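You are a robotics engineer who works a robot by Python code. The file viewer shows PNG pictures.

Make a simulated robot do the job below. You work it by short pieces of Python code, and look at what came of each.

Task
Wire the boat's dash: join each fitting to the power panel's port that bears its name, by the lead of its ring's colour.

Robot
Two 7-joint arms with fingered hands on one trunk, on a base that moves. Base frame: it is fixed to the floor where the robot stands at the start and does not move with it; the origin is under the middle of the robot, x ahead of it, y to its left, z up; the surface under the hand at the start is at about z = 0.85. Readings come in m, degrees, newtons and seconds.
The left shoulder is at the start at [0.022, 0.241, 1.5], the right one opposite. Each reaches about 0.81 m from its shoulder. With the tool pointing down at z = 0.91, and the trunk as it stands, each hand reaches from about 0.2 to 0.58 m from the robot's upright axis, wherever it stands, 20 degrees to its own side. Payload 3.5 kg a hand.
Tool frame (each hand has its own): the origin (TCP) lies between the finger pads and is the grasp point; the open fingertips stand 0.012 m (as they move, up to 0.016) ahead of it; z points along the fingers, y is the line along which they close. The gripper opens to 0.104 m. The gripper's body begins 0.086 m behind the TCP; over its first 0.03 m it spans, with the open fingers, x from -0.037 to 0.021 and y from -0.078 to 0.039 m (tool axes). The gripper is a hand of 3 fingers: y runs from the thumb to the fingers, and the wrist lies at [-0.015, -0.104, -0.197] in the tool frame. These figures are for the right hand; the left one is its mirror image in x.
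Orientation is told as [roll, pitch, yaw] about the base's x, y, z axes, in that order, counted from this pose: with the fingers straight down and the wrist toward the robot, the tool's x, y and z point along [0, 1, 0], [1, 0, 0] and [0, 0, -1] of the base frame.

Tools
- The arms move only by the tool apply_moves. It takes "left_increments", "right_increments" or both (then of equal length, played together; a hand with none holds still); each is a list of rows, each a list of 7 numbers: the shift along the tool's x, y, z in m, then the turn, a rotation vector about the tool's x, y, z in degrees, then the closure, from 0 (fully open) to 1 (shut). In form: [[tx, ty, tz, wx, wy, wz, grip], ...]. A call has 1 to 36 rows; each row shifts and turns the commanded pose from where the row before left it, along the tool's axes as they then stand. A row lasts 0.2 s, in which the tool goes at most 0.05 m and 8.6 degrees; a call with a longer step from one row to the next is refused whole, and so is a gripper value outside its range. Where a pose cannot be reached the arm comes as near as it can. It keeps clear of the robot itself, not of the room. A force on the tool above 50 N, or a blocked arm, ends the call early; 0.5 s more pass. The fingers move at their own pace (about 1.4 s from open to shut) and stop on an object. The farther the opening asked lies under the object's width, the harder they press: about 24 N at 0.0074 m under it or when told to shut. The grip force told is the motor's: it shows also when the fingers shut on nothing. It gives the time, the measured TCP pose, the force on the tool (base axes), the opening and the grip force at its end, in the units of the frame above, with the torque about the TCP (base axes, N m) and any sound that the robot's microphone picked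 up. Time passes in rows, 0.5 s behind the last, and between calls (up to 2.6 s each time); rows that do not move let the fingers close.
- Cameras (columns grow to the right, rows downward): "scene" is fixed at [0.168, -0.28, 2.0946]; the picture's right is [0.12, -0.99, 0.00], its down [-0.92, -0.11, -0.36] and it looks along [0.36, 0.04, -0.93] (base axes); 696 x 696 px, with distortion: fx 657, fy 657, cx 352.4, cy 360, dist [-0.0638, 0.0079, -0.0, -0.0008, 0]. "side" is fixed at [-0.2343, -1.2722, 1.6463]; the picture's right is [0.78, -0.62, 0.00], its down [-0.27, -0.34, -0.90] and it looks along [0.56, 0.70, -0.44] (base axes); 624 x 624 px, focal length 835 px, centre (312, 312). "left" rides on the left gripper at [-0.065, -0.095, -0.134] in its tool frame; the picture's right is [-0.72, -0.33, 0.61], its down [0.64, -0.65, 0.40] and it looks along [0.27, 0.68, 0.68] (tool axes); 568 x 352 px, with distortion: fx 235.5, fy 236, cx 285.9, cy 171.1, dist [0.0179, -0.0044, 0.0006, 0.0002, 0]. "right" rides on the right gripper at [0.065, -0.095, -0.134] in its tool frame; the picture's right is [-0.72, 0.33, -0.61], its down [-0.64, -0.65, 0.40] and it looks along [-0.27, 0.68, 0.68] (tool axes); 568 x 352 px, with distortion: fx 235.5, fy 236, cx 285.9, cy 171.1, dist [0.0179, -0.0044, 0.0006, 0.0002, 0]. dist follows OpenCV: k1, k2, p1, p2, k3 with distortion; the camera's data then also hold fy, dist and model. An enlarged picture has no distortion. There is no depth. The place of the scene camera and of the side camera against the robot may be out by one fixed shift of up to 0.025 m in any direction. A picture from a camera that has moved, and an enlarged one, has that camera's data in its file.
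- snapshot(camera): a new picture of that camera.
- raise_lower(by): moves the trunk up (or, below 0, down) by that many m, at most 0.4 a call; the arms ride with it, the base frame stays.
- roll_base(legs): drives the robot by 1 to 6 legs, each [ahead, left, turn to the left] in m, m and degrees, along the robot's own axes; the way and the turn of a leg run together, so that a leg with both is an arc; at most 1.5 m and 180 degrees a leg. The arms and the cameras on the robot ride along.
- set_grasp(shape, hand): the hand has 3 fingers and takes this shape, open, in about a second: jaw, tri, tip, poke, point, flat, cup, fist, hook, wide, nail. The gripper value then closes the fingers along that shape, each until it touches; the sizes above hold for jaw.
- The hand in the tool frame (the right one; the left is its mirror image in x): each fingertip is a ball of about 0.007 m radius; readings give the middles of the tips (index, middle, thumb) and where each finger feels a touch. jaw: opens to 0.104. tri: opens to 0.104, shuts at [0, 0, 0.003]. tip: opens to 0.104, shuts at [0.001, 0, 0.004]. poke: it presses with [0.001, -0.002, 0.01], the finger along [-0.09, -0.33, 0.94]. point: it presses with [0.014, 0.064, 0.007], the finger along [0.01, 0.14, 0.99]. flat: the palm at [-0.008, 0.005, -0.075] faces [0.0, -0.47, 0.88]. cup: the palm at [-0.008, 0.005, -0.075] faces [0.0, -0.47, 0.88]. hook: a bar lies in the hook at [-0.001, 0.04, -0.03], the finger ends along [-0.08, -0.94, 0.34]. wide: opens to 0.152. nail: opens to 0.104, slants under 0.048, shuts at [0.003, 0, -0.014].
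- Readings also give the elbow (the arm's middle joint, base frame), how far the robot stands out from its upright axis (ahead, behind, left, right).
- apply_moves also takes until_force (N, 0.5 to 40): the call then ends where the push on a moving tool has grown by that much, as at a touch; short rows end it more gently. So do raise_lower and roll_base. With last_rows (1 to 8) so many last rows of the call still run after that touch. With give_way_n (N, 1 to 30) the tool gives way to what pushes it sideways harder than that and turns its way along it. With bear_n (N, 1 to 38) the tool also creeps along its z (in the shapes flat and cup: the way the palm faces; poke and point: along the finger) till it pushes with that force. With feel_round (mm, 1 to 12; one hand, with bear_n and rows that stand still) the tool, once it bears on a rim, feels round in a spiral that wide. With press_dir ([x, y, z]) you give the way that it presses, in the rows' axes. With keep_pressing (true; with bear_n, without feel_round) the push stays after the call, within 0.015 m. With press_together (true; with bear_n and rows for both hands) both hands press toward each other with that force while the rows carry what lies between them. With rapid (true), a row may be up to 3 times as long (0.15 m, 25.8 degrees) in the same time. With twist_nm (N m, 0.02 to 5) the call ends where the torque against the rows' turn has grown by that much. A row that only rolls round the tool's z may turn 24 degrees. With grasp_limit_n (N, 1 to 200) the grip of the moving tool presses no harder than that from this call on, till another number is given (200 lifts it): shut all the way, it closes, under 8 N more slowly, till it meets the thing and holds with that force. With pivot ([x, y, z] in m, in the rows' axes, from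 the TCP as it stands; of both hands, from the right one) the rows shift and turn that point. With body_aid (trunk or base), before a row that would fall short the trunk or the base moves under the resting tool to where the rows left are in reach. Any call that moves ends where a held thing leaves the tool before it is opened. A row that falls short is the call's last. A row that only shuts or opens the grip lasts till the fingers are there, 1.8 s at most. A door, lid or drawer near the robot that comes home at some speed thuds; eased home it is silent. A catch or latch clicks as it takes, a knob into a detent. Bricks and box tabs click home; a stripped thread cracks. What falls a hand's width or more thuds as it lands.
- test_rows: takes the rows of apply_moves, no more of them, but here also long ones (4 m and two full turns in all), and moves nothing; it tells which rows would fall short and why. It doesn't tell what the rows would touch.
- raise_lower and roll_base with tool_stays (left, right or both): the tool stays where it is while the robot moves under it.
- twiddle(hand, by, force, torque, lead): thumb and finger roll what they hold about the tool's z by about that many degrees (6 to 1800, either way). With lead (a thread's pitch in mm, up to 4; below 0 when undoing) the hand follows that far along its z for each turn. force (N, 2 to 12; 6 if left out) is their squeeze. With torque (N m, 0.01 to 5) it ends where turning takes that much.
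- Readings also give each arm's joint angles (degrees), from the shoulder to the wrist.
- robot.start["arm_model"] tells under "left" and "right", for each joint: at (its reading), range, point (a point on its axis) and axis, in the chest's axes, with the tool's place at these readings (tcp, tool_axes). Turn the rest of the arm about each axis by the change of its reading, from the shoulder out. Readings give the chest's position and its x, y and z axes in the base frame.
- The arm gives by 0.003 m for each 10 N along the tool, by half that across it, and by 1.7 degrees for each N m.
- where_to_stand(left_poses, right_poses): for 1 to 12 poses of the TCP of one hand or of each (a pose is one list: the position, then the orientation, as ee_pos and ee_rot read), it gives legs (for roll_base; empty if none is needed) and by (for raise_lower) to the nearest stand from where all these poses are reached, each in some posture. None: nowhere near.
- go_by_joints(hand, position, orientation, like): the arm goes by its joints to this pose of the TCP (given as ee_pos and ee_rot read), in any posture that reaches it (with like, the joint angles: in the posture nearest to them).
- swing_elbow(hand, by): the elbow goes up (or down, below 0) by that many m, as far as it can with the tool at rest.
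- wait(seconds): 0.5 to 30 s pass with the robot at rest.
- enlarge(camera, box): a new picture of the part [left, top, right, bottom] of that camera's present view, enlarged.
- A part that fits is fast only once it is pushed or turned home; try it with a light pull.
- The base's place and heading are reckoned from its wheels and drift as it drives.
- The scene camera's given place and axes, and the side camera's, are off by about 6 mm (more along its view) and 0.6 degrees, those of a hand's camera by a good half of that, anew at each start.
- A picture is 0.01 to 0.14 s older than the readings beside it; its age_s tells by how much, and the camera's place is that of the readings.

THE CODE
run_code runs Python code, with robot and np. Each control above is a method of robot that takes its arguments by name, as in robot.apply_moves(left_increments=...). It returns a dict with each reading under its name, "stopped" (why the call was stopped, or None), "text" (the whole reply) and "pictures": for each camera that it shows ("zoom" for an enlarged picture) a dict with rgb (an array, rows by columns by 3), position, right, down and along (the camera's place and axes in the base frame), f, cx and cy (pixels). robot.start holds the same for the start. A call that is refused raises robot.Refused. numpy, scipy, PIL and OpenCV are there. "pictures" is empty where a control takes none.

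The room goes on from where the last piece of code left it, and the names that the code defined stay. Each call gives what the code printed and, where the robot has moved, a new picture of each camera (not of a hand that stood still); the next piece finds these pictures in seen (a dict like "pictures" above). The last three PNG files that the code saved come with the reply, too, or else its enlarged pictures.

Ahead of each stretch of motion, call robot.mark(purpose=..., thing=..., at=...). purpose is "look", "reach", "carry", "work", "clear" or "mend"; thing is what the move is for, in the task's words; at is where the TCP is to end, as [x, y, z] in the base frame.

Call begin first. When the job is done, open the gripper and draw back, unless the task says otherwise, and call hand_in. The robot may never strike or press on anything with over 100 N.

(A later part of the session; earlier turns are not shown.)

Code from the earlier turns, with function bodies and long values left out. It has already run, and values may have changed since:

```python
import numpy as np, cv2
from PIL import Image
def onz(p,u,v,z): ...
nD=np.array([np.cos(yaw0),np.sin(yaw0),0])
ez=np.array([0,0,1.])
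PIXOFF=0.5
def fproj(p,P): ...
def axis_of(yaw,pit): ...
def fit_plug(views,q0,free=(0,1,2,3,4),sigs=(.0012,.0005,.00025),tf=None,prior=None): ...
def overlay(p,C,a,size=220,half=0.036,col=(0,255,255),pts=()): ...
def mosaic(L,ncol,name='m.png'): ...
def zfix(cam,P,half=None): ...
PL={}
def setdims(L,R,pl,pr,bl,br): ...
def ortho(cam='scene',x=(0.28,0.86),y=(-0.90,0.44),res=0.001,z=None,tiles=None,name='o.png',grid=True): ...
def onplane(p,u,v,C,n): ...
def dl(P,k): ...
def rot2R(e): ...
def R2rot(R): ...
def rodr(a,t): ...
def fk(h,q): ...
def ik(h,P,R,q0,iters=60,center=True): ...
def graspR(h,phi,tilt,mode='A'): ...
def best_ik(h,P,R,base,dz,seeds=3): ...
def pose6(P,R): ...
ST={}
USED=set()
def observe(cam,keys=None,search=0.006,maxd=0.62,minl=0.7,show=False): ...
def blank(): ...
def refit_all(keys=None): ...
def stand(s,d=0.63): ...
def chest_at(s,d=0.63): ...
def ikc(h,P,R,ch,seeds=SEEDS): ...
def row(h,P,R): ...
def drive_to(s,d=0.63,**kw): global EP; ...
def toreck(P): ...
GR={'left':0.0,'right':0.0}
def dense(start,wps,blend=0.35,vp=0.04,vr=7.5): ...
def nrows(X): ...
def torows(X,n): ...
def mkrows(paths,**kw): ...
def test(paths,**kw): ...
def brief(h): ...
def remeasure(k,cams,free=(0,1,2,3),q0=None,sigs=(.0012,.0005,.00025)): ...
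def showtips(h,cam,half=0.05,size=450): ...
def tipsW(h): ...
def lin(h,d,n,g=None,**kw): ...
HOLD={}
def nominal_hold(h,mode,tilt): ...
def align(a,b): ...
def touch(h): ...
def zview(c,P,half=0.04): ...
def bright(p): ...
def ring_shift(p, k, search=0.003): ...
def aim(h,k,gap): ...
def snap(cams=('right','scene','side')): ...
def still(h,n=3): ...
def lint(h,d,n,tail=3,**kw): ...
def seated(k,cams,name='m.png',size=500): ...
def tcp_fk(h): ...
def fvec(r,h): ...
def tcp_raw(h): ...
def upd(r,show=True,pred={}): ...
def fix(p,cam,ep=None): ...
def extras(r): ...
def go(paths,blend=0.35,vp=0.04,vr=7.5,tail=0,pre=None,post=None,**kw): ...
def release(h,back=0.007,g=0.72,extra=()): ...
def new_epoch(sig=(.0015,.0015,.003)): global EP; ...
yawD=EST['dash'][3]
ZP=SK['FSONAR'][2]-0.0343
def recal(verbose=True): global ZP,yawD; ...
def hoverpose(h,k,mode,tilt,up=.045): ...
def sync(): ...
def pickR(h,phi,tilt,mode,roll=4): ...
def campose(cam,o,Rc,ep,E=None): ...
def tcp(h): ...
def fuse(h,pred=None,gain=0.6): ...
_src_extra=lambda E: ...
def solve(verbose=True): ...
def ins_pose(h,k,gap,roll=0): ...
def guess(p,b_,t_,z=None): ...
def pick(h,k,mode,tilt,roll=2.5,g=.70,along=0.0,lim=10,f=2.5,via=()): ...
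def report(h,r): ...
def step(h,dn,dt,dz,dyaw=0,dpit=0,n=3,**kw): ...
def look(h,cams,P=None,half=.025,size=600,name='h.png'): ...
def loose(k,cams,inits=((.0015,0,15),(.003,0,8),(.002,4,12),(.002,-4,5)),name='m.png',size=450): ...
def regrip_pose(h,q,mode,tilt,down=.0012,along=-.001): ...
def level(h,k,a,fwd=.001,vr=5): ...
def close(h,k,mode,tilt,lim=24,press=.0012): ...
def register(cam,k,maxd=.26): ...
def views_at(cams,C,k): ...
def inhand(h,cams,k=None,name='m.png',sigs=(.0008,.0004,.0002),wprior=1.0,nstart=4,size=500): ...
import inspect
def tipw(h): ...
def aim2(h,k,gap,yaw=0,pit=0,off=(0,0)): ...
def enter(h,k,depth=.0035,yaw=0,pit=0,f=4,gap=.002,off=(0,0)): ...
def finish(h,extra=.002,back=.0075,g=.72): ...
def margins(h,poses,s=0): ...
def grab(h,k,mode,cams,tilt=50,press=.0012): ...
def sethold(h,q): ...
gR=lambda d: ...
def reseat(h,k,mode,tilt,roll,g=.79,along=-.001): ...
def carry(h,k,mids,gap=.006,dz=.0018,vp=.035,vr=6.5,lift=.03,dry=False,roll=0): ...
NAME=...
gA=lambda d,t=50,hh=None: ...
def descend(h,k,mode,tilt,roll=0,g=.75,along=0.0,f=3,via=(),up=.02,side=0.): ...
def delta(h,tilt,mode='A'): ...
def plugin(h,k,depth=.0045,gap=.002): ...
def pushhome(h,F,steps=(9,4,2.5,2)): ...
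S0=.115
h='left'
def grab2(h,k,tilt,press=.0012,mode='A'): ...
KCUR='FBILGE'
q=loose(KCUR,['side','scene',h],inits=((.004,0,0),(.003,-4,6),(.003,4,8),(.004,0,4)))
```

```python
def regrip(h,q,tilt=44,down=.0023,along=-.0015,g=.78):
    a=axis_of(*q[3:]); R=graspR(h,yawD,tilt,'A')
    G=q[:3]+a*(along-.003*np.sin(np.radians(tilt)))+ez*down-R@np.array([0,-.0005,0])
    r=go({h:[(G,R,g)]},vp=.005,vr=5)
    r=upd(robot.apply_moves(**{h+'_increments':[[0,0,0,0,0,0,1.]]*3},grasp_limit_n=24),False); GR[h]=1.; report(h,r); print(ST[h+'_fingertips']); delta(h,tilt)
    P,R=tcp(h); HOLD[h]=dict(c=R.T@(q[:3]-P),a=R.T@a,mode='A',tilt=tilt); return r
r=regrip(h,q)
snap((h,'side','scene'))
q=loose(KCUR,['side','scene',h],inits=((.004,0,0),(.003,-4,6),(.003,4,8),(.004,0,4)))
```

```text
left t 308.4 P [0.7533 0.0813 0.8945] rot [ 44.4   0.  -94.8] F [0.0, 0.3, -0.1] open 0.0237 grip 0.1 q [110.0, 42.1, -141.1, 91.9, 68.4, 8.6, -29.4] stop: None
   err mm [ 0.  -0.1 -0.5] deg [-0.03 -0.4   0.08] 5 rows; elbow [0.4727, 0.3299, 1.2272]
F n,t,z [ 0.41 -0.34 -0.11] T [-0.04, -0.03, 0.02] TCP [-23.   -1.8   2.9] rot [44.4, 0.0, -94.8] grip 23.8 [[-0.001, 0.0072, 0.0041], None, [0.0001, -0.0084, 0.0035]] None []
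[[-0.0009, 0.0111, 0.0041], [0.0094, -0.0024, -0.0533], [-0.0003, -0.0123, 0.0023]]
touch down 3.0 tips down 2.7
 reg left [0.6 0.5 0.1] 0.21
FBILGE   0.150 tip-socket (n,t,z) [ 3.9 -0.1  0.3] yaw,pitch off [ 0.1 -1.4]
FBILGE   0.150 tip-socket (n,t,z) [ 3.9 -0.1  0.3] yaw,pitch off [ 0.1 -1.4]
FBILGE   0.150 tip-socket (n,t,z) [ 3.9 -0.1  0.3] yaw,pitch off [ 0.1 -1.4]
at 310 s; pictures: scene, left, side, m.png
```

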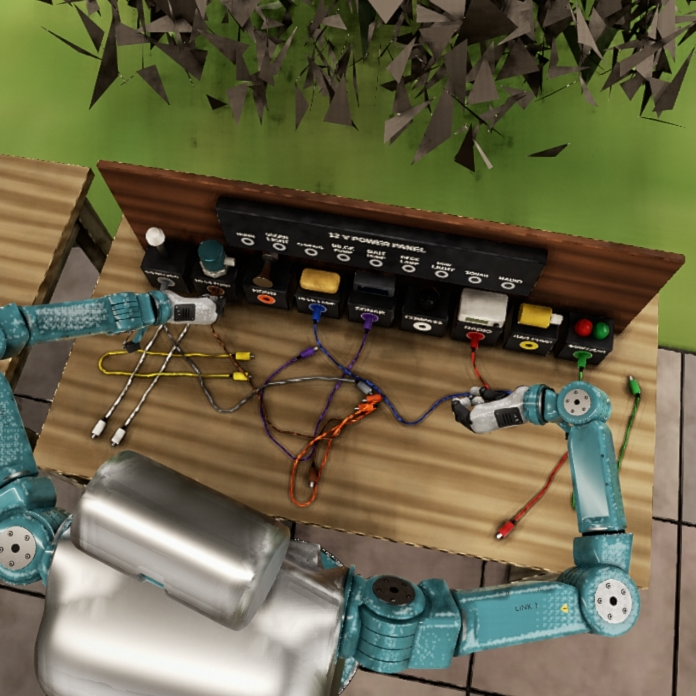

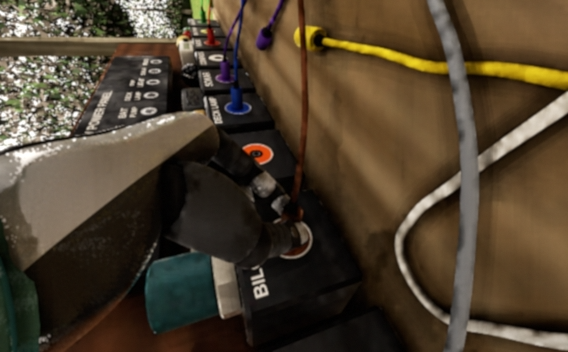

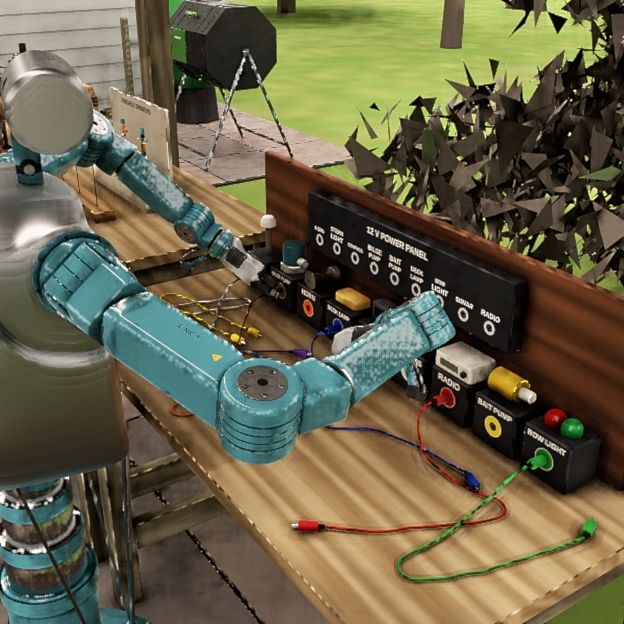

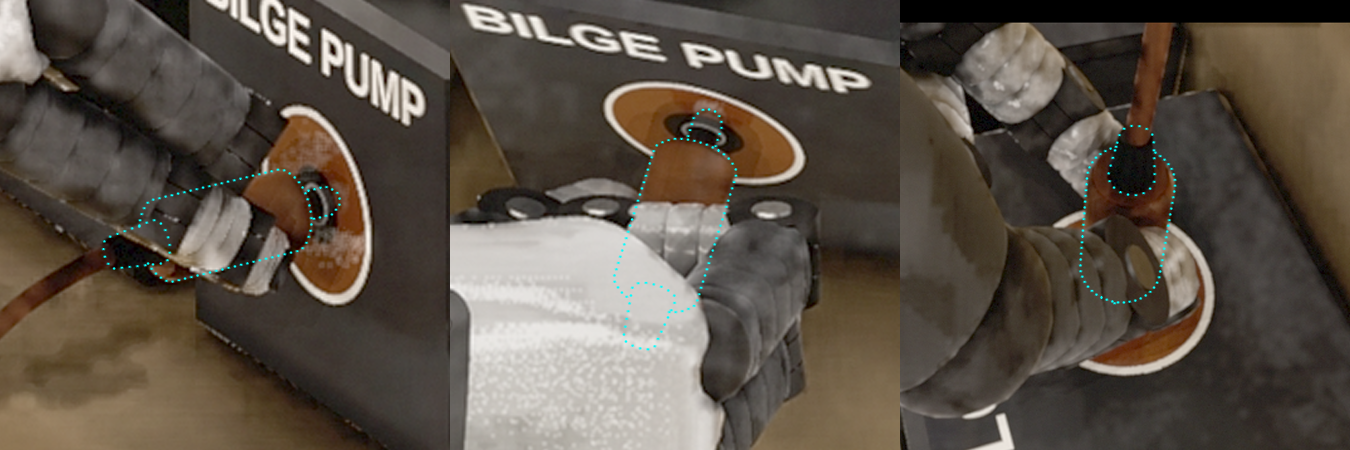

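```python
def pushhome(h,F,first=7,nmax=5):
    sg=1 if h=='left' else -1; F=np.array(F,float)
    for i in range(nmax):
        dn=first if i==0 else float(np.clip((13.5+F[0])*.8,0,4))
        dt=float(np.clip(F[1]*.6,-1.3,1.3))+sg*.1*dn*(i==0); dz=float(np.clip(F[2]*.5,-1.2,1.2))+.04*dn*(i==0)
        r=step(h,dn,dt,dz,n=max(2,int(np.ceil(dn/1.4))))
        if 'heard: snap' in r['text']: return True
        if r['stopped']: return False
        F=np.array(fvec(r,h)); f=ST[h+'_fingertips']
        if F[0]>-3 or abs(f[0][0]-f[2][0])>.006: return False
        if F[0]<-13 and np.hypot(F[1],F[2])<.9: return False
    return False
robot.mark(purpose='work',thing=NAME[KCUR]+': push it home',at=toreck(aim2(h,KCUR,-.009)[0]))
ok=pushhome(h,[0,-.3,0],first=8); print(ok,ST[h+'_fingertips'])
snap((h,'side','scene'))
q,o=seated(KCUR,['side','scene',h])
```

```text
F n,t,z [-10.17  -1.66  -0.11] T [0.02, 0.01, 0.01] TCP [-22.3  -1.9   2.9] rot [43.9, -0.1, -94.9] grip 23.7 [[0.0001, 0.0064, 0.0037], None, [-0.0012, -0.0069, 0.0031]] None []
F n,t,z [-9.17 -0.8  -0.04] T [0.0, 0.0, -0.03] TCP [-18.4  -2.1   2.5] rot [43.9, 0.0, -94.9] grip 24.1 [[-0.0003, 0.0072, 0.0042], None, [-0.0004, -0.0066, 0.0028]] None ['heard: snap']
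True [[-0.0009, 0.0111, 0.0041], [0.0075, -0.0028, -0.058], [-0.0025, -0.0123, 0.002]]
 reg left [-0.2 -0.4  0.6] 0.23
FBILGE   0.124 tip-socket (n,t,z) [ 7.9 -0.4 -0.8] yaw,pitch off [ 2.1 -2.8]
FBILGE   0.124 tip-socket (n,t,z) [ 7.9 -0.4 -0.8] yaw,pitch off [ 2.1 -2.8]
FBILGE   0.122 tip-socket (n,t,z) [ 9.4  0.9 -0.2] yaw,pitch off [ 4.5 -1.4]
at 313 s; pictures: scene, left, side, m.png
```

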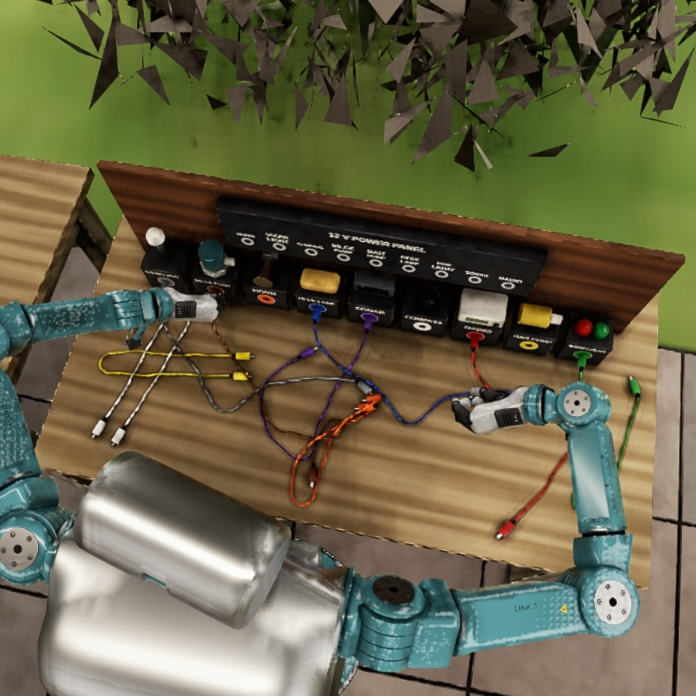

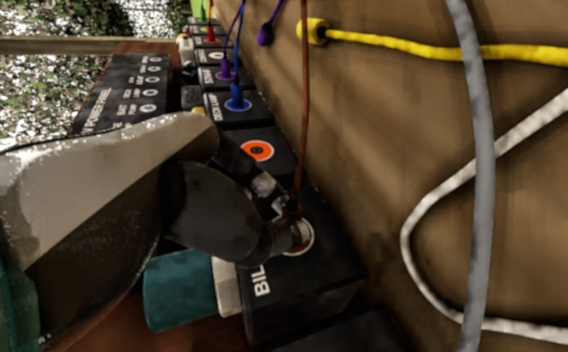

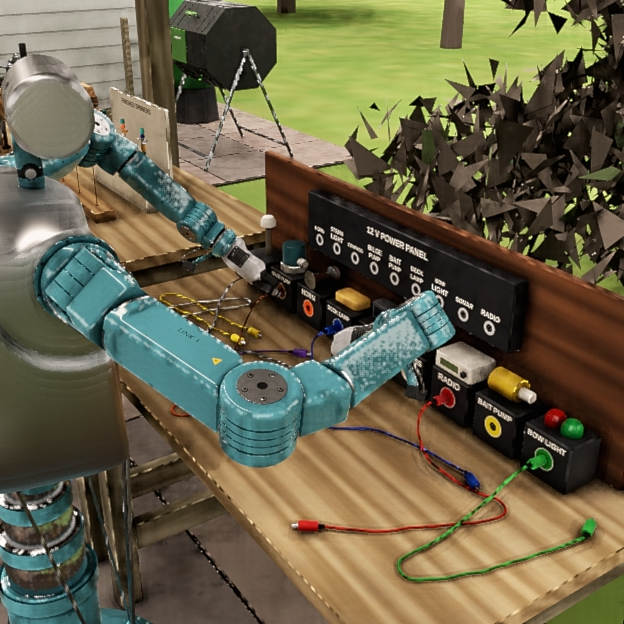

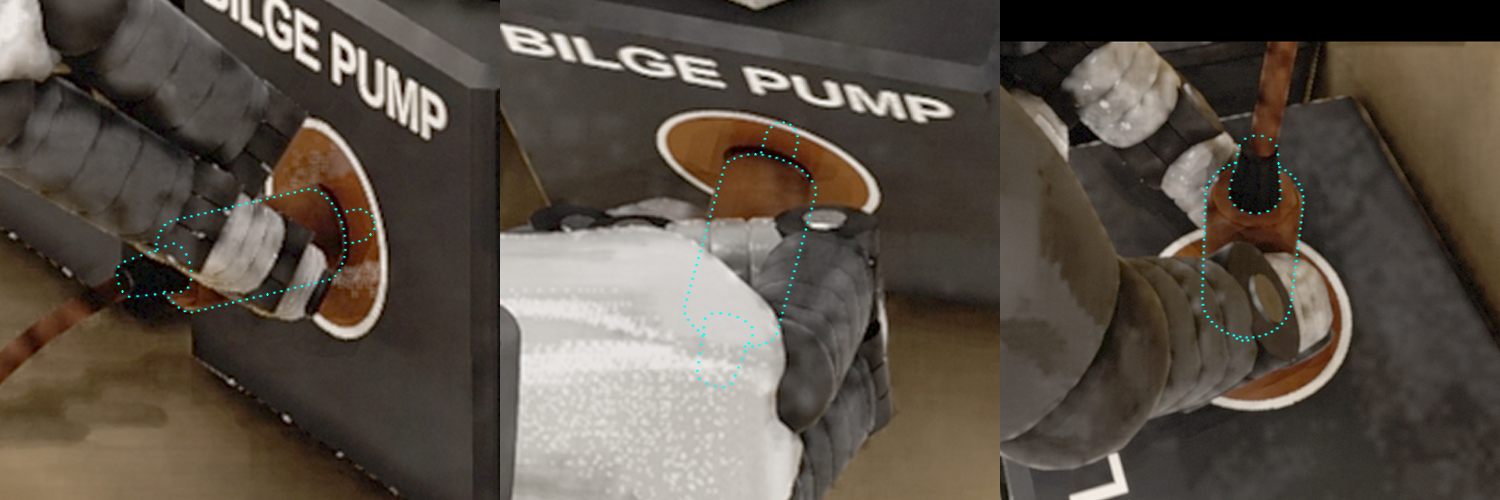

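```python
r=finish(h,.002,.008); USED.add('FBILGE')
snap((h,'side','scene','right'))
q,o=seated(KCUR,['side','scene',h])
o=ortho()
o=ortho(x=(0.36,0.72),y=(-0.40,0.04),res=.0004,tiles=[[230,330,346,446],[320,340,436,456],[250,410,366,526],[330,420,446,536]],name='a.png')
```

```text
left t 315.3 P [0.7577 0.081  0.8942] rot [ 44.3  -0.1 -94.6] F [-0.1, -0.1, -0.2] open 0.0303 grip 0.0 q [107.8, 43.2, -137.4, 90.9, 55.5, 6.9, -18.1] stop: None
 reg left [ 0.5  0.8 -0.8] 0.17
FBILGE   0.124 tip-socket (n,t,z) [12.8  1.5  0.5] yaw,pitch off [7.1 0.7]
FBILGE   0.115 tip-socket (n,t,z) [13.1 -2.7 -1.4] yaw,pitch off [-0.9 -2.9]
FBILGE   0.085 tip-socket (n,t,z) [ 3.8 -0.9  0.4] yaw,pitch off [1.7 0.7]
at 315 s; pictures: scene, left, side, m.png, o.png, a.png
```

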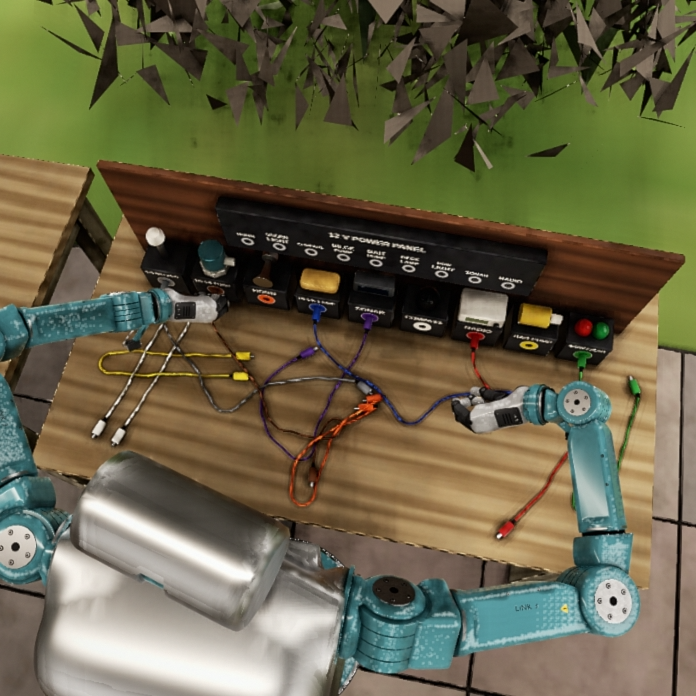

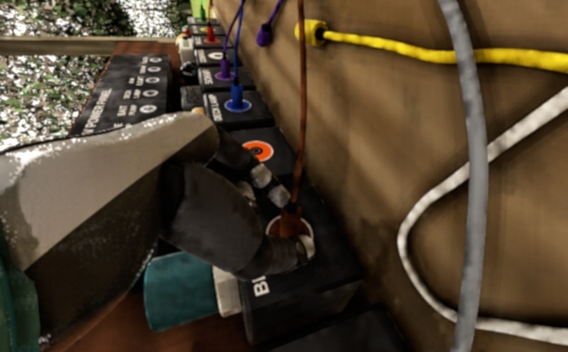

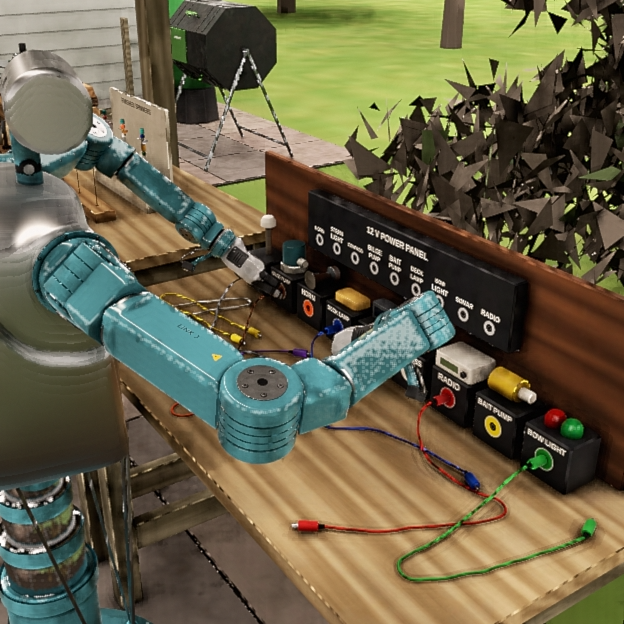

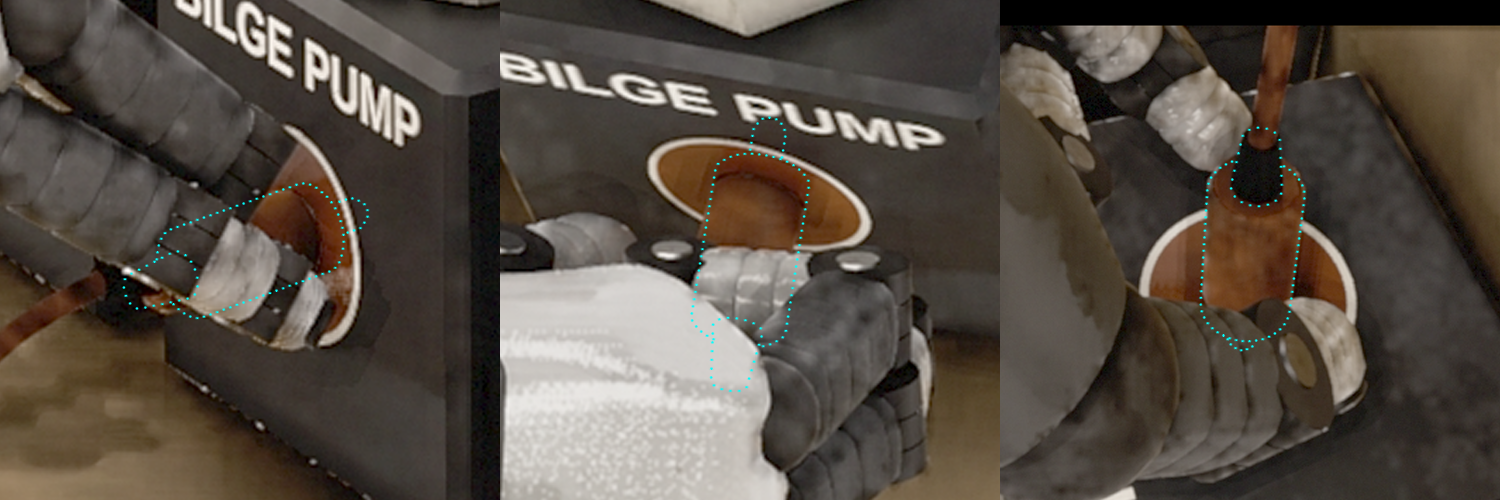

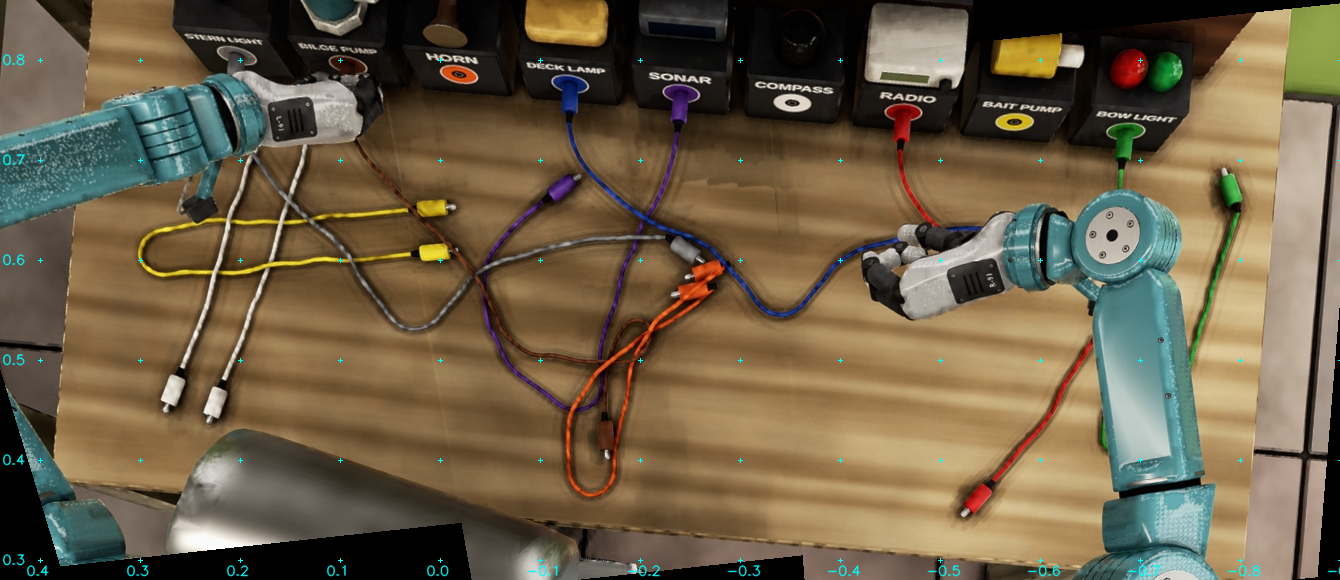

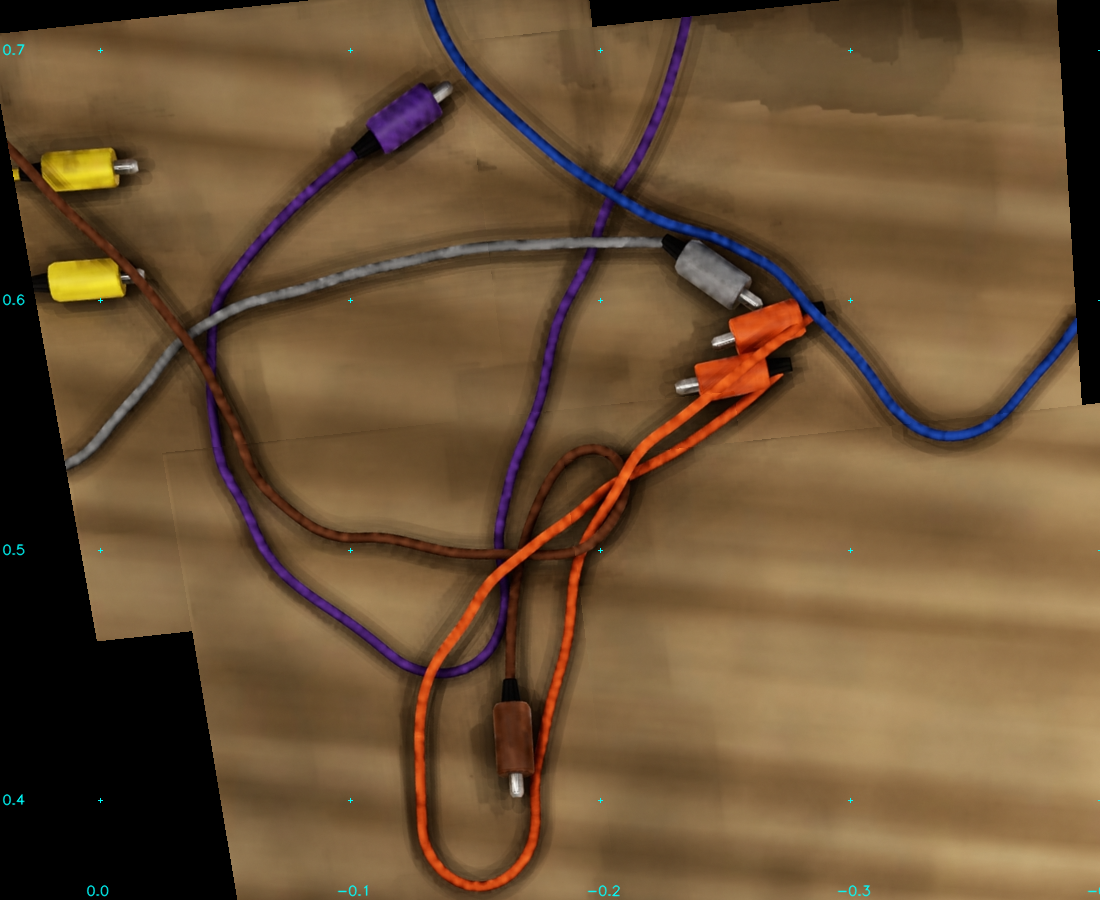

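```python
Cq=np.array([.56,-.245,.86])
vr_=bright(zview('right',Cq,.05)); vs_=bright(zview('scene',Cq,.07))
Image.fromarray(vr_['rgb']).resize((vr_['rgb'].shape[1]*2,vr_['rgb'].shape[0]*2)).save('a.png'); Image.fromarray(vs_['rgb']).save('b.png')
print(vr_['rgb'].shape,vs_['rgb'].shape)
for k,q0 in (('orangeA',[.590,-.267,ZP,np.radians(107),0]),('orangeB',[.568,-.252,ZP,np.radians(100),0]),('grey2',[.611,-.245,ZP,np.radians(-122),0]),('brown1',[.424,-.166,ZP,np.radians(183),0]),('purple1',[.672,-.122,ZP,np.radians(-55),0])):
    q,o=remeasure(k,['scene'],q0=q0,free=(0,1,3)); PL[k]=q
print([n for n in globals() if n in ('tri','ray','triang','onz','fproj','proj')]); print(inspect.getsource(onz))
```

```text
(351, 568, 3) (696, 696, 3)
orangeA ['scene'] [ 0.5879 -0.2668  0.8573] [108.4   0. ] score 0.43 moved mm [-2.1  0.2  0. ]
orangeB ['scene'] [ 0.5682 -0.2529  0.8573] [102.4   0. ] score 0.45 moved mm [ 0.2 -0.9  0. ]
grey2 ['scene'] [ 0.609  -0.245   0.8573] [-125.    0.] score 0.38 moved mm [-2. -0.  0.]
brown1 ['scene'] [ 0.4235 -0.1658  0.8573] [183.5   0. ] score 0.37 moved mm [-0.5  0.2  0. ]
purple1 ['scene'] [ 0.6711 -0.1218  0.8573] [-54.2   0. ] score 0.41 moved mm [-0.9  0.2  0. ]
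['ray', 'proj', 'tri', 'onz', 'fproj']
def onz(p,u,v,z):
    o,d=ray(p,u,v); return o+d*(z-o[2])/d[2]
at 315 s; pictures: a.png, b.png
```

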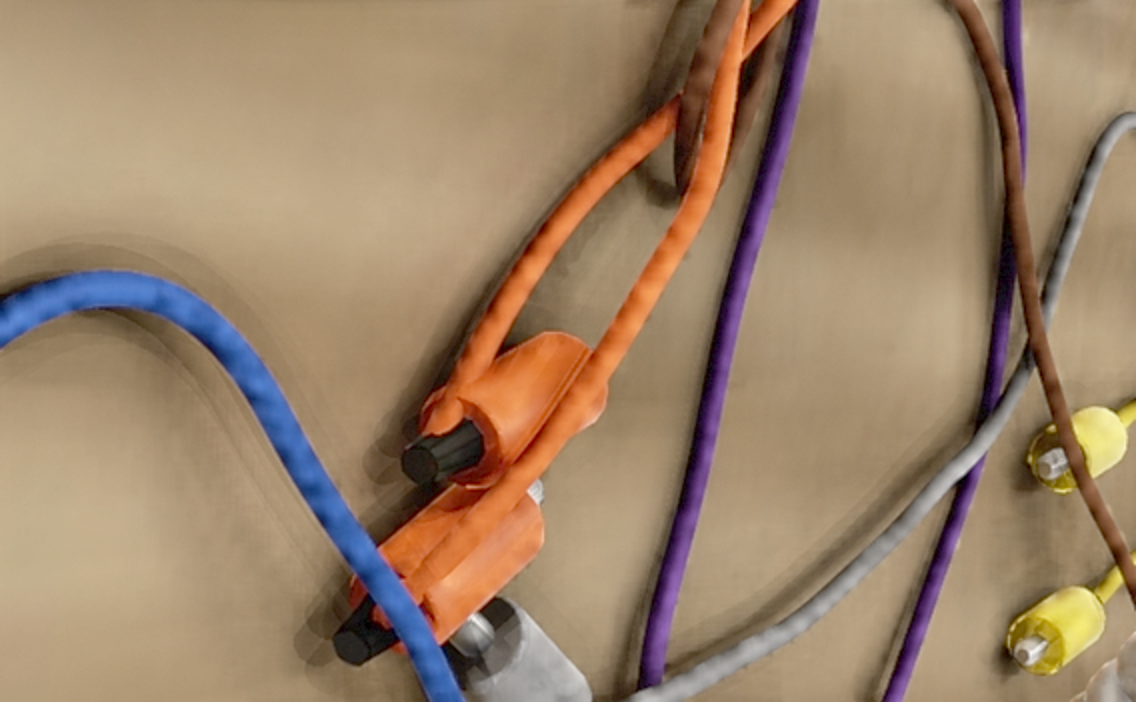

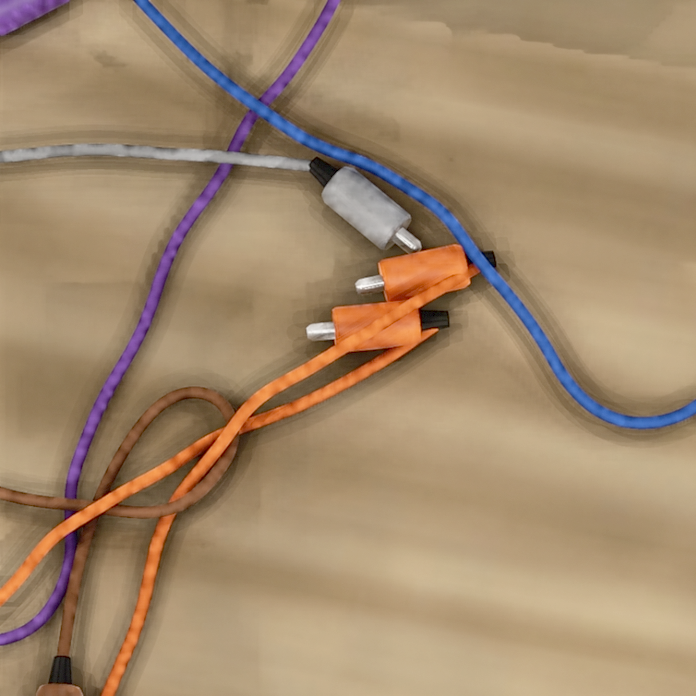

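```python
def on_poly(pa,uv,pb,poly,zr=(.85,.89)):
    poly=np.array(poly,float); best=None
    for z in np.arange(*zr,.0002):
        X=onz(pa,*uv,z); u=fproj(pb,X)-PIXOFF
        for a,b in zip(poly[:-1],poly[1:]):
            t=np.clip((u-a)@(b-a)/((b-a)@(b-a)),0,1); d=np.linalg.norm(a+t*(b-a)-u)
            if best is None or d<best[0]: best=(d,X)
    return best[1]
polyA=np.array([(420,590),(520,475),(600,365),(690,215),(720,130),(738,20)])/2
polyB=np.array([(440,420),(490,335),(530,265),(590,185),(675,110)])/2
for uv in ((380,325),(335,350),(300,372),(262,397),(238,428),(205,468)): print('A',on_poly(vs_,uv,vr_,polyA))
for uv in ((400,351),(350,380),(300,406),(262,420)): print('B',on_poly(vs_,uv,vr_,polyB))
for ph in (131,110,90,-49):
    for tl in (0,15,30):
        print(ph,tl,margins('right',[(np.array([.553,-.231,.865]),gA(ph,tl,'right'))],S0),margins('left',[(np.array([.553,-.231,.865]),gA(ph,tl,'left'))],S0))
```

```text
A [ 0.5658 -0.2541  0.8666]
A [ 0.5558 -0.2403  0.8662]
A [ 0.5473 -0.2297  0.8656]
A [ 0.5379 -0.2183  0.8646]
A [ 0.5268 -0.2117  0.8642]
A [ 0.5133 -0.2024  0.8604]
B [ 0.5612 -0.2614  0.855 ]
B [ 0.5502 -0.2459  0.8526]
B [ 0.5399 -0.2305  0.8516]
B [ 0.5339 -0.2186  0.8516]
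131 0 [10] [-87]
131 15 [-12] [-171]
131 30 [-90] [-275]
110 0 [10] [-15]
110 15 [9] [-104]
110 30 [2] [-207]
90 0 [13] [7]
90 15 [22] [-26]
90 30 [23] [-125]
-49 0 [23] [13]
-49 15 [17] [26]
-49 30 [14] [34]
at 315 s; pictures: none, as the robot has not moved
```

```python
Cc=np.array([.5473,-.2297,.8656]); Rc_=gA(-42,8,'right')
G=np.r_[Cc[:2],.8628]-Rc_@np.array([0,-.0005,.003])
P,R=tcp('left')
lpath=[(P-nD*.012+ez*.035,R,.72),(np.array([.66,.14,.985]),gA(10,45,'left'),.76),(np.array([.58,.22,1.0]),gA(40,45,'left'),.76)]
rpath=[(np.array([.55,-.29,.96]),gA(-20,20,'right'),.82),(G+ez*.035,Rc_,.84)]
rt=test({'left':lpath,'right':rpath})
rt2=test({'right':rpath+[(G,Rc_,.84),(np.array([.565,-.25,.99]),Rc_,1),(np.array([.715,-.045,.985]),gA(-5,25,'right'),1),(np.array([.615,-.07,.875]),gA(5,25,'right'),1)]})
if 'every row' in rt['text']:
    robot.mark(purpose='mend',thing='orange cord lying across the other orange plug',at=toreck(G))
    r=go({'left':lpath,'right':rpath}); h='right'
    snap(('left','right','side','scene'))
    mosaic([showtips(h,c,half=.06) for c in (h,'scene','side')],3)
```

```text
14 rows: left hand would fall short: row 11, 12, 13 (row 11: joint 4 at its end (1 is at the shoulder); short by 0.004 m and 1.0 degrees; the last pose is in reach with the trunk moved by 0.05 m; with body_aid the robot looks for a place from which the rows are in reach) | left fingertips at the last pose, as now bent (base frame): [[0.598, 0.207, 0.999], [0.559, 0.207, 1.042], [0.569, 0.241, 0.999]] | right fingertips at the last pose, as now bent (base frame): [[0.563, -0.214, 0.897], [0.548, -0.232, 0.948], [0.536, -0.243, 0.898]]
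28 rows: every row is in reach | right fingertips at the last pose, as now bent (base frame): [[0.617, -0.05, 0.872], [0.605, -0.074, 0.921], [0.62, -0.089, 0.872]]
at 315 s; pictures: scene, side
```

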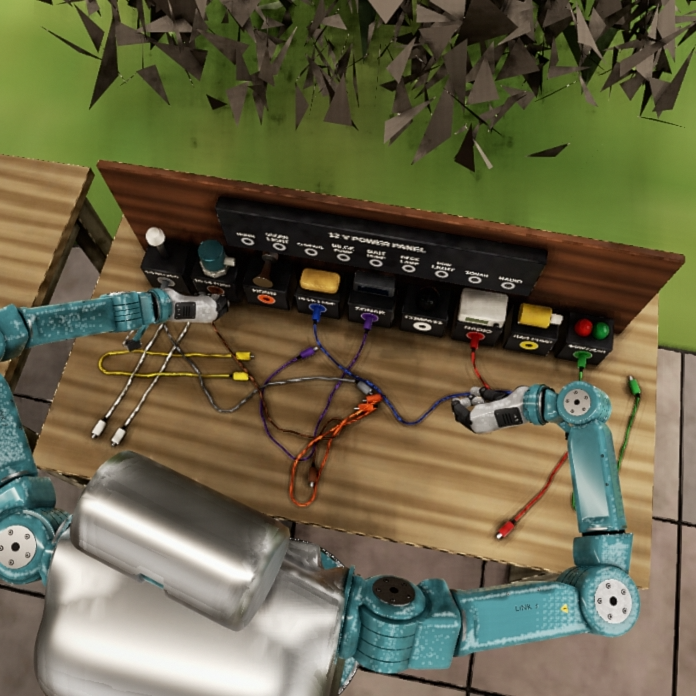

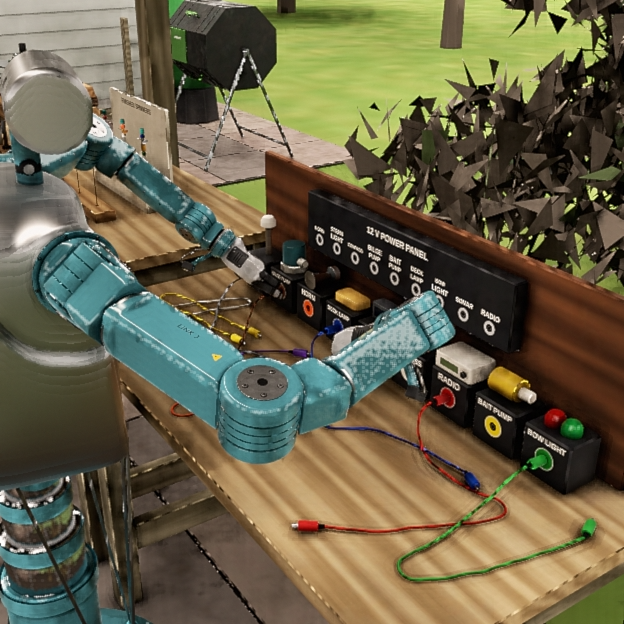

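```python
lpath=[(P-nD*.012+ez*.035,R,.72),(np.array([.68,.14,.98]),gA(0,45,'left'),.76),(np.array([.65,.23,.985]),gA(15,40,'left'),.76)]
rt=test({'left':lpath,'right':rpath})
if 'every row' in rt['text']:
    robot.mark(purpose='mend',thing='orange cord lying across the other orange plug',at=toreck(G))
    r=go({'left':lpath,'right':rpath}); h='right'
    snap(('left','right','side','scene'))
    mosaic([showtips(h,c,half=.06) for c in (h,'scene','side')],3)
```

```text
14 rows: every row is in reach | left fingertips at the last pose, as now bent (base frame): [[0.66, 0.211, 0.983], [0.628, 0.229, 1.029], [0.647, 0.255, 0.984]] | right fingertips at the last pose, as now bent (base frame): [[0.563, -0.214, 0.897], [0.548, -0.232, 0.948], [0.536, -0.243, 0.898]]
left t 318.6 P [0.6507 0.2299 0.9858] rot [ 39.9   0.2 -75.1] F [0.3, 0.2, 0.2] open 0.0241 grip 0.1 q [141.3, 87.8, -144.1, 123.5, 75.8, -28.7, -42.5] stop: None
   err mm [ 0.7 -0.1  0.8] deg [ 0.17  0.15 -0.1 ] 14 rows; elbow [0.2852, 0.4617, 1.1963]
right t 318.6 P [ 0.548  -0.2297  0.9001] rot [-8.1 -0.1 47.9] F [-0.7, -0.1, -0.8] open 0.0151 grip 0.0 q [49.9, 45.9, -56.4, 128.3, 45.4, -71.1, 13.8] stop: None
   err mm [ 0.6 -0.7 -0.7] deg [ 0.01 -0.14 -0.1 ] 14 rows; elbow [0.3275, -0.5309, 1.0366]
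at 319 s; pictures: scene, right, left, side, m.png
```

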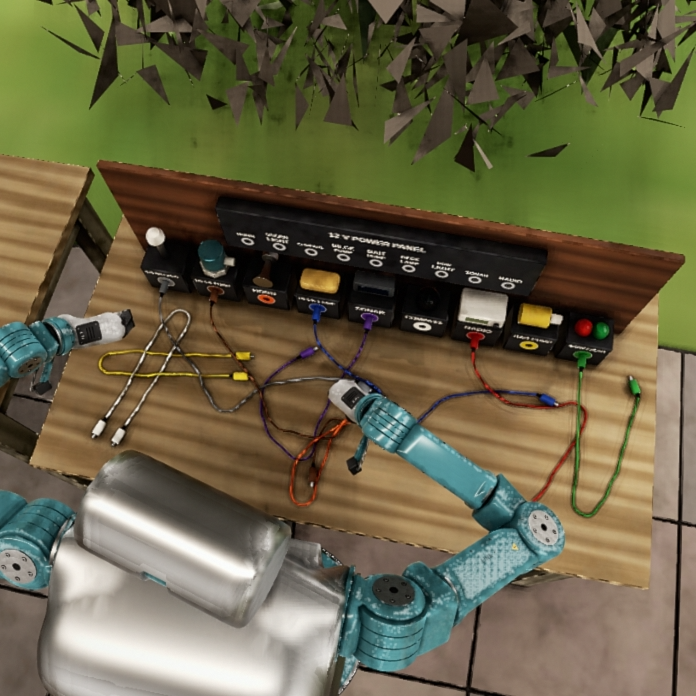

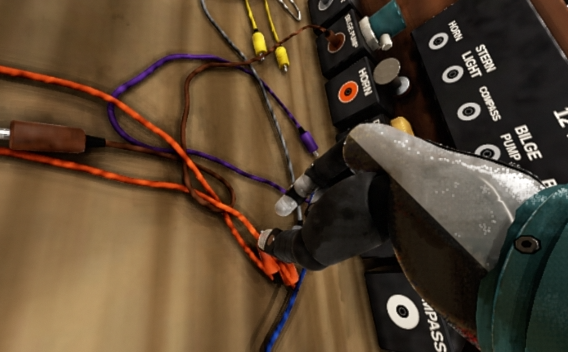

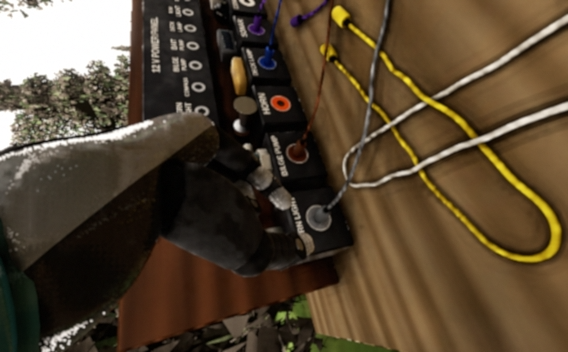

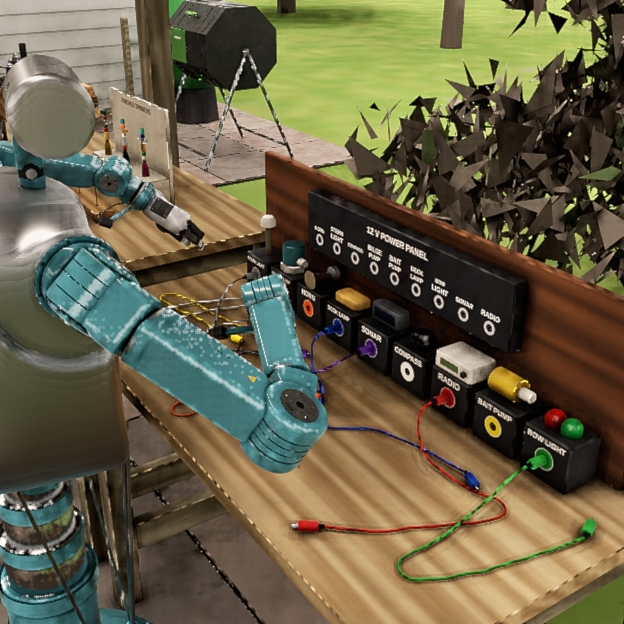

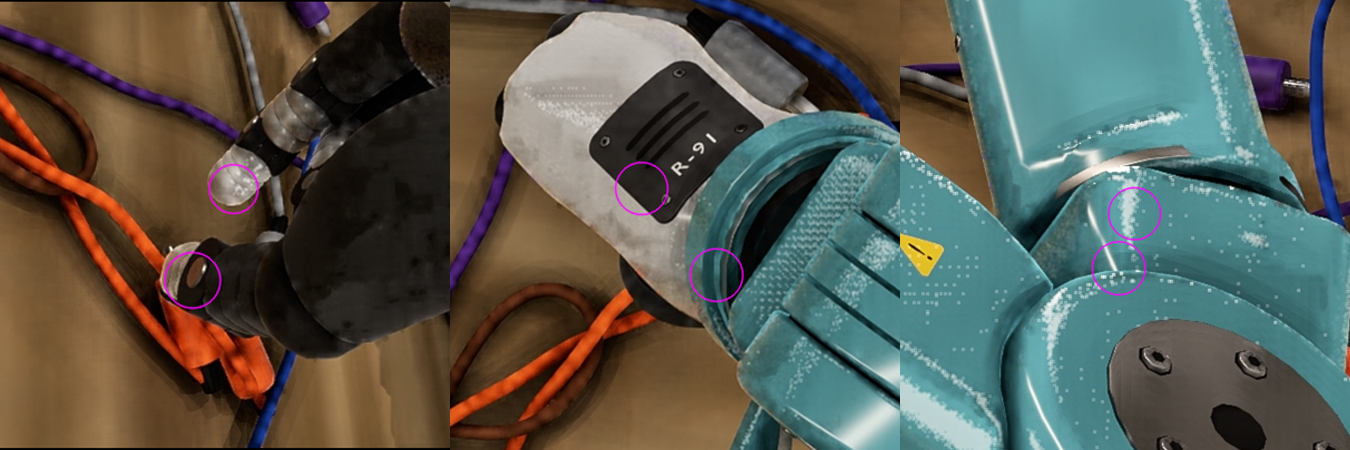

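```python
P,R=tcp(h)
r=lin(h,G-P,8,g=.84,until_force=2.5)
r=upd(robot.apply_moves(right_increments=[[0,0,0,0,0,0,1.]]*2,grasp_limit_n=12),False); GR[h]=1.; extras(r); brief(h); print(ST['right_fingertips'])
snap((h,))
Image.fromarray(showtips(h,h,half=.04,size=700)).save('a.png')
```

```text
right t 320.7 P [ 0.5479 -0.2286  0.8666] rot [-8.2 -0.2 48.1] F [0.6, -0.4, 0.3] open 0.0151 grip 0.1 q [46.2, 45.5, -58.3, 125.6, 41.2, -66.9, 12.6] stop: None
  >> left_mean force: [-0.22, 0.12, -0.03] | right_mean force: [0.1, 0.03, -0.09]
right t 322.1 P [ 0.548  -0.2288  0.8667] rot [-8.2 -0.2 48.1] F [-0.8, 0.4, -0.6] open 0.0001 grip 12.1 q [46.2, 45.6, -58.2, 125.6, 41.2, -66.8, 12.6] stop: None
[[0.0025, 0.0049, 0.0038], [-0.0087, -0.0045, -0.0503], [-0.0004, -0.0048, 0.0029]]
at 322 s; pictures: scene, right, side, a.png
```

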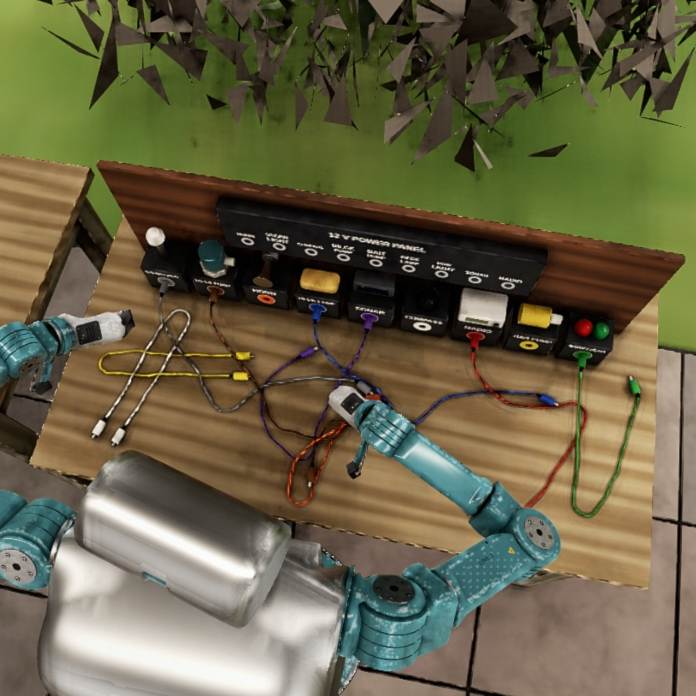

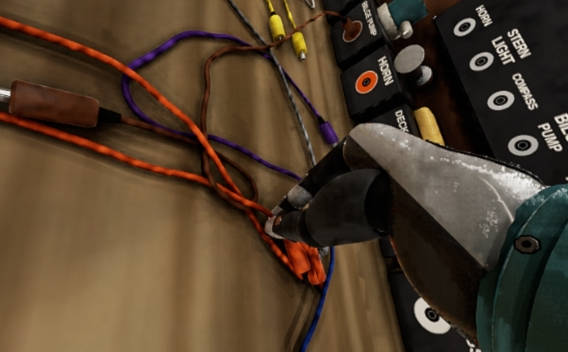

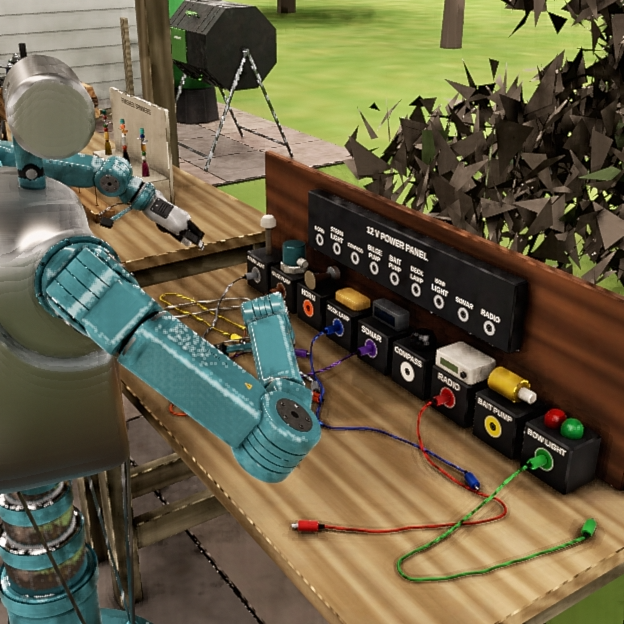

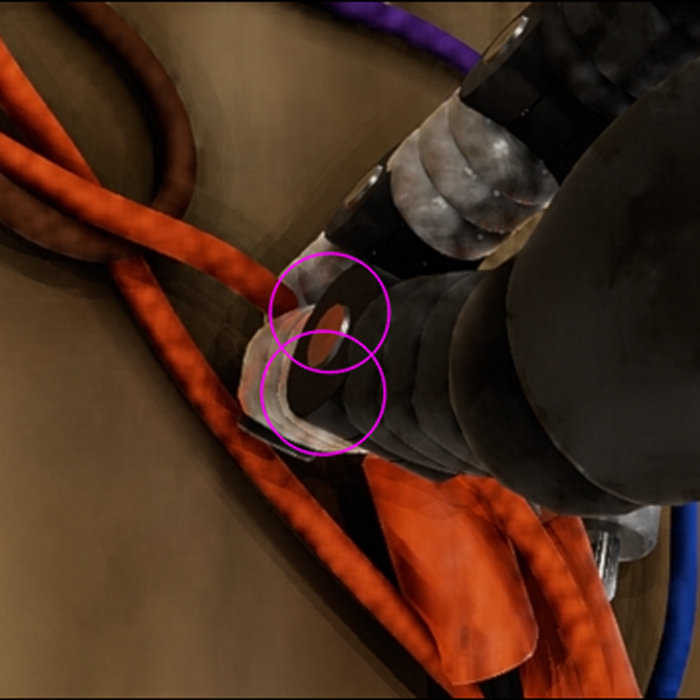

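```python
robot.mark(purpose='carry',thing='orange plug, lifted by its cord out of the heap',at=toreck([.565,-.245,.99]))
r=go({h:[(np.array([.556,-.24,.92]),Rc_,1.),(np.array([.565,-.24,.99]),gA(-35,12),1.)]},vp=.02)
print(ST['right_fingertips'])
snap(('left','right','side','scene'))
P=tcp(h)[0]
look(h,['right','left','side'],P=P-ez*.05,half=.09,size=500)
```

```text
right t 324.4 P [ 0.5648 -0.2401  0.9895] rot [-11.7   0.2  54.6] F [0.2, -0.2, 0.1] open 0.0001 grip 12.2 q [62.5, 45.6, -50.7, 128.5, 61.0, -79.3, 6.2] stop: None
   err mm [-0.2 -0.1 -0.5] deg [ 0.01  0.36 -0.4 ] 9 rows; elbow [0.3588, -0.5331, 1.0795]
[[0.001, 0.0052, 0.0038], [-0.0095, -0.0028, -0.0581], [0.0002, -0.003, 0.0041]]
at 325 s; pictures: scene, right, side, h.png
```

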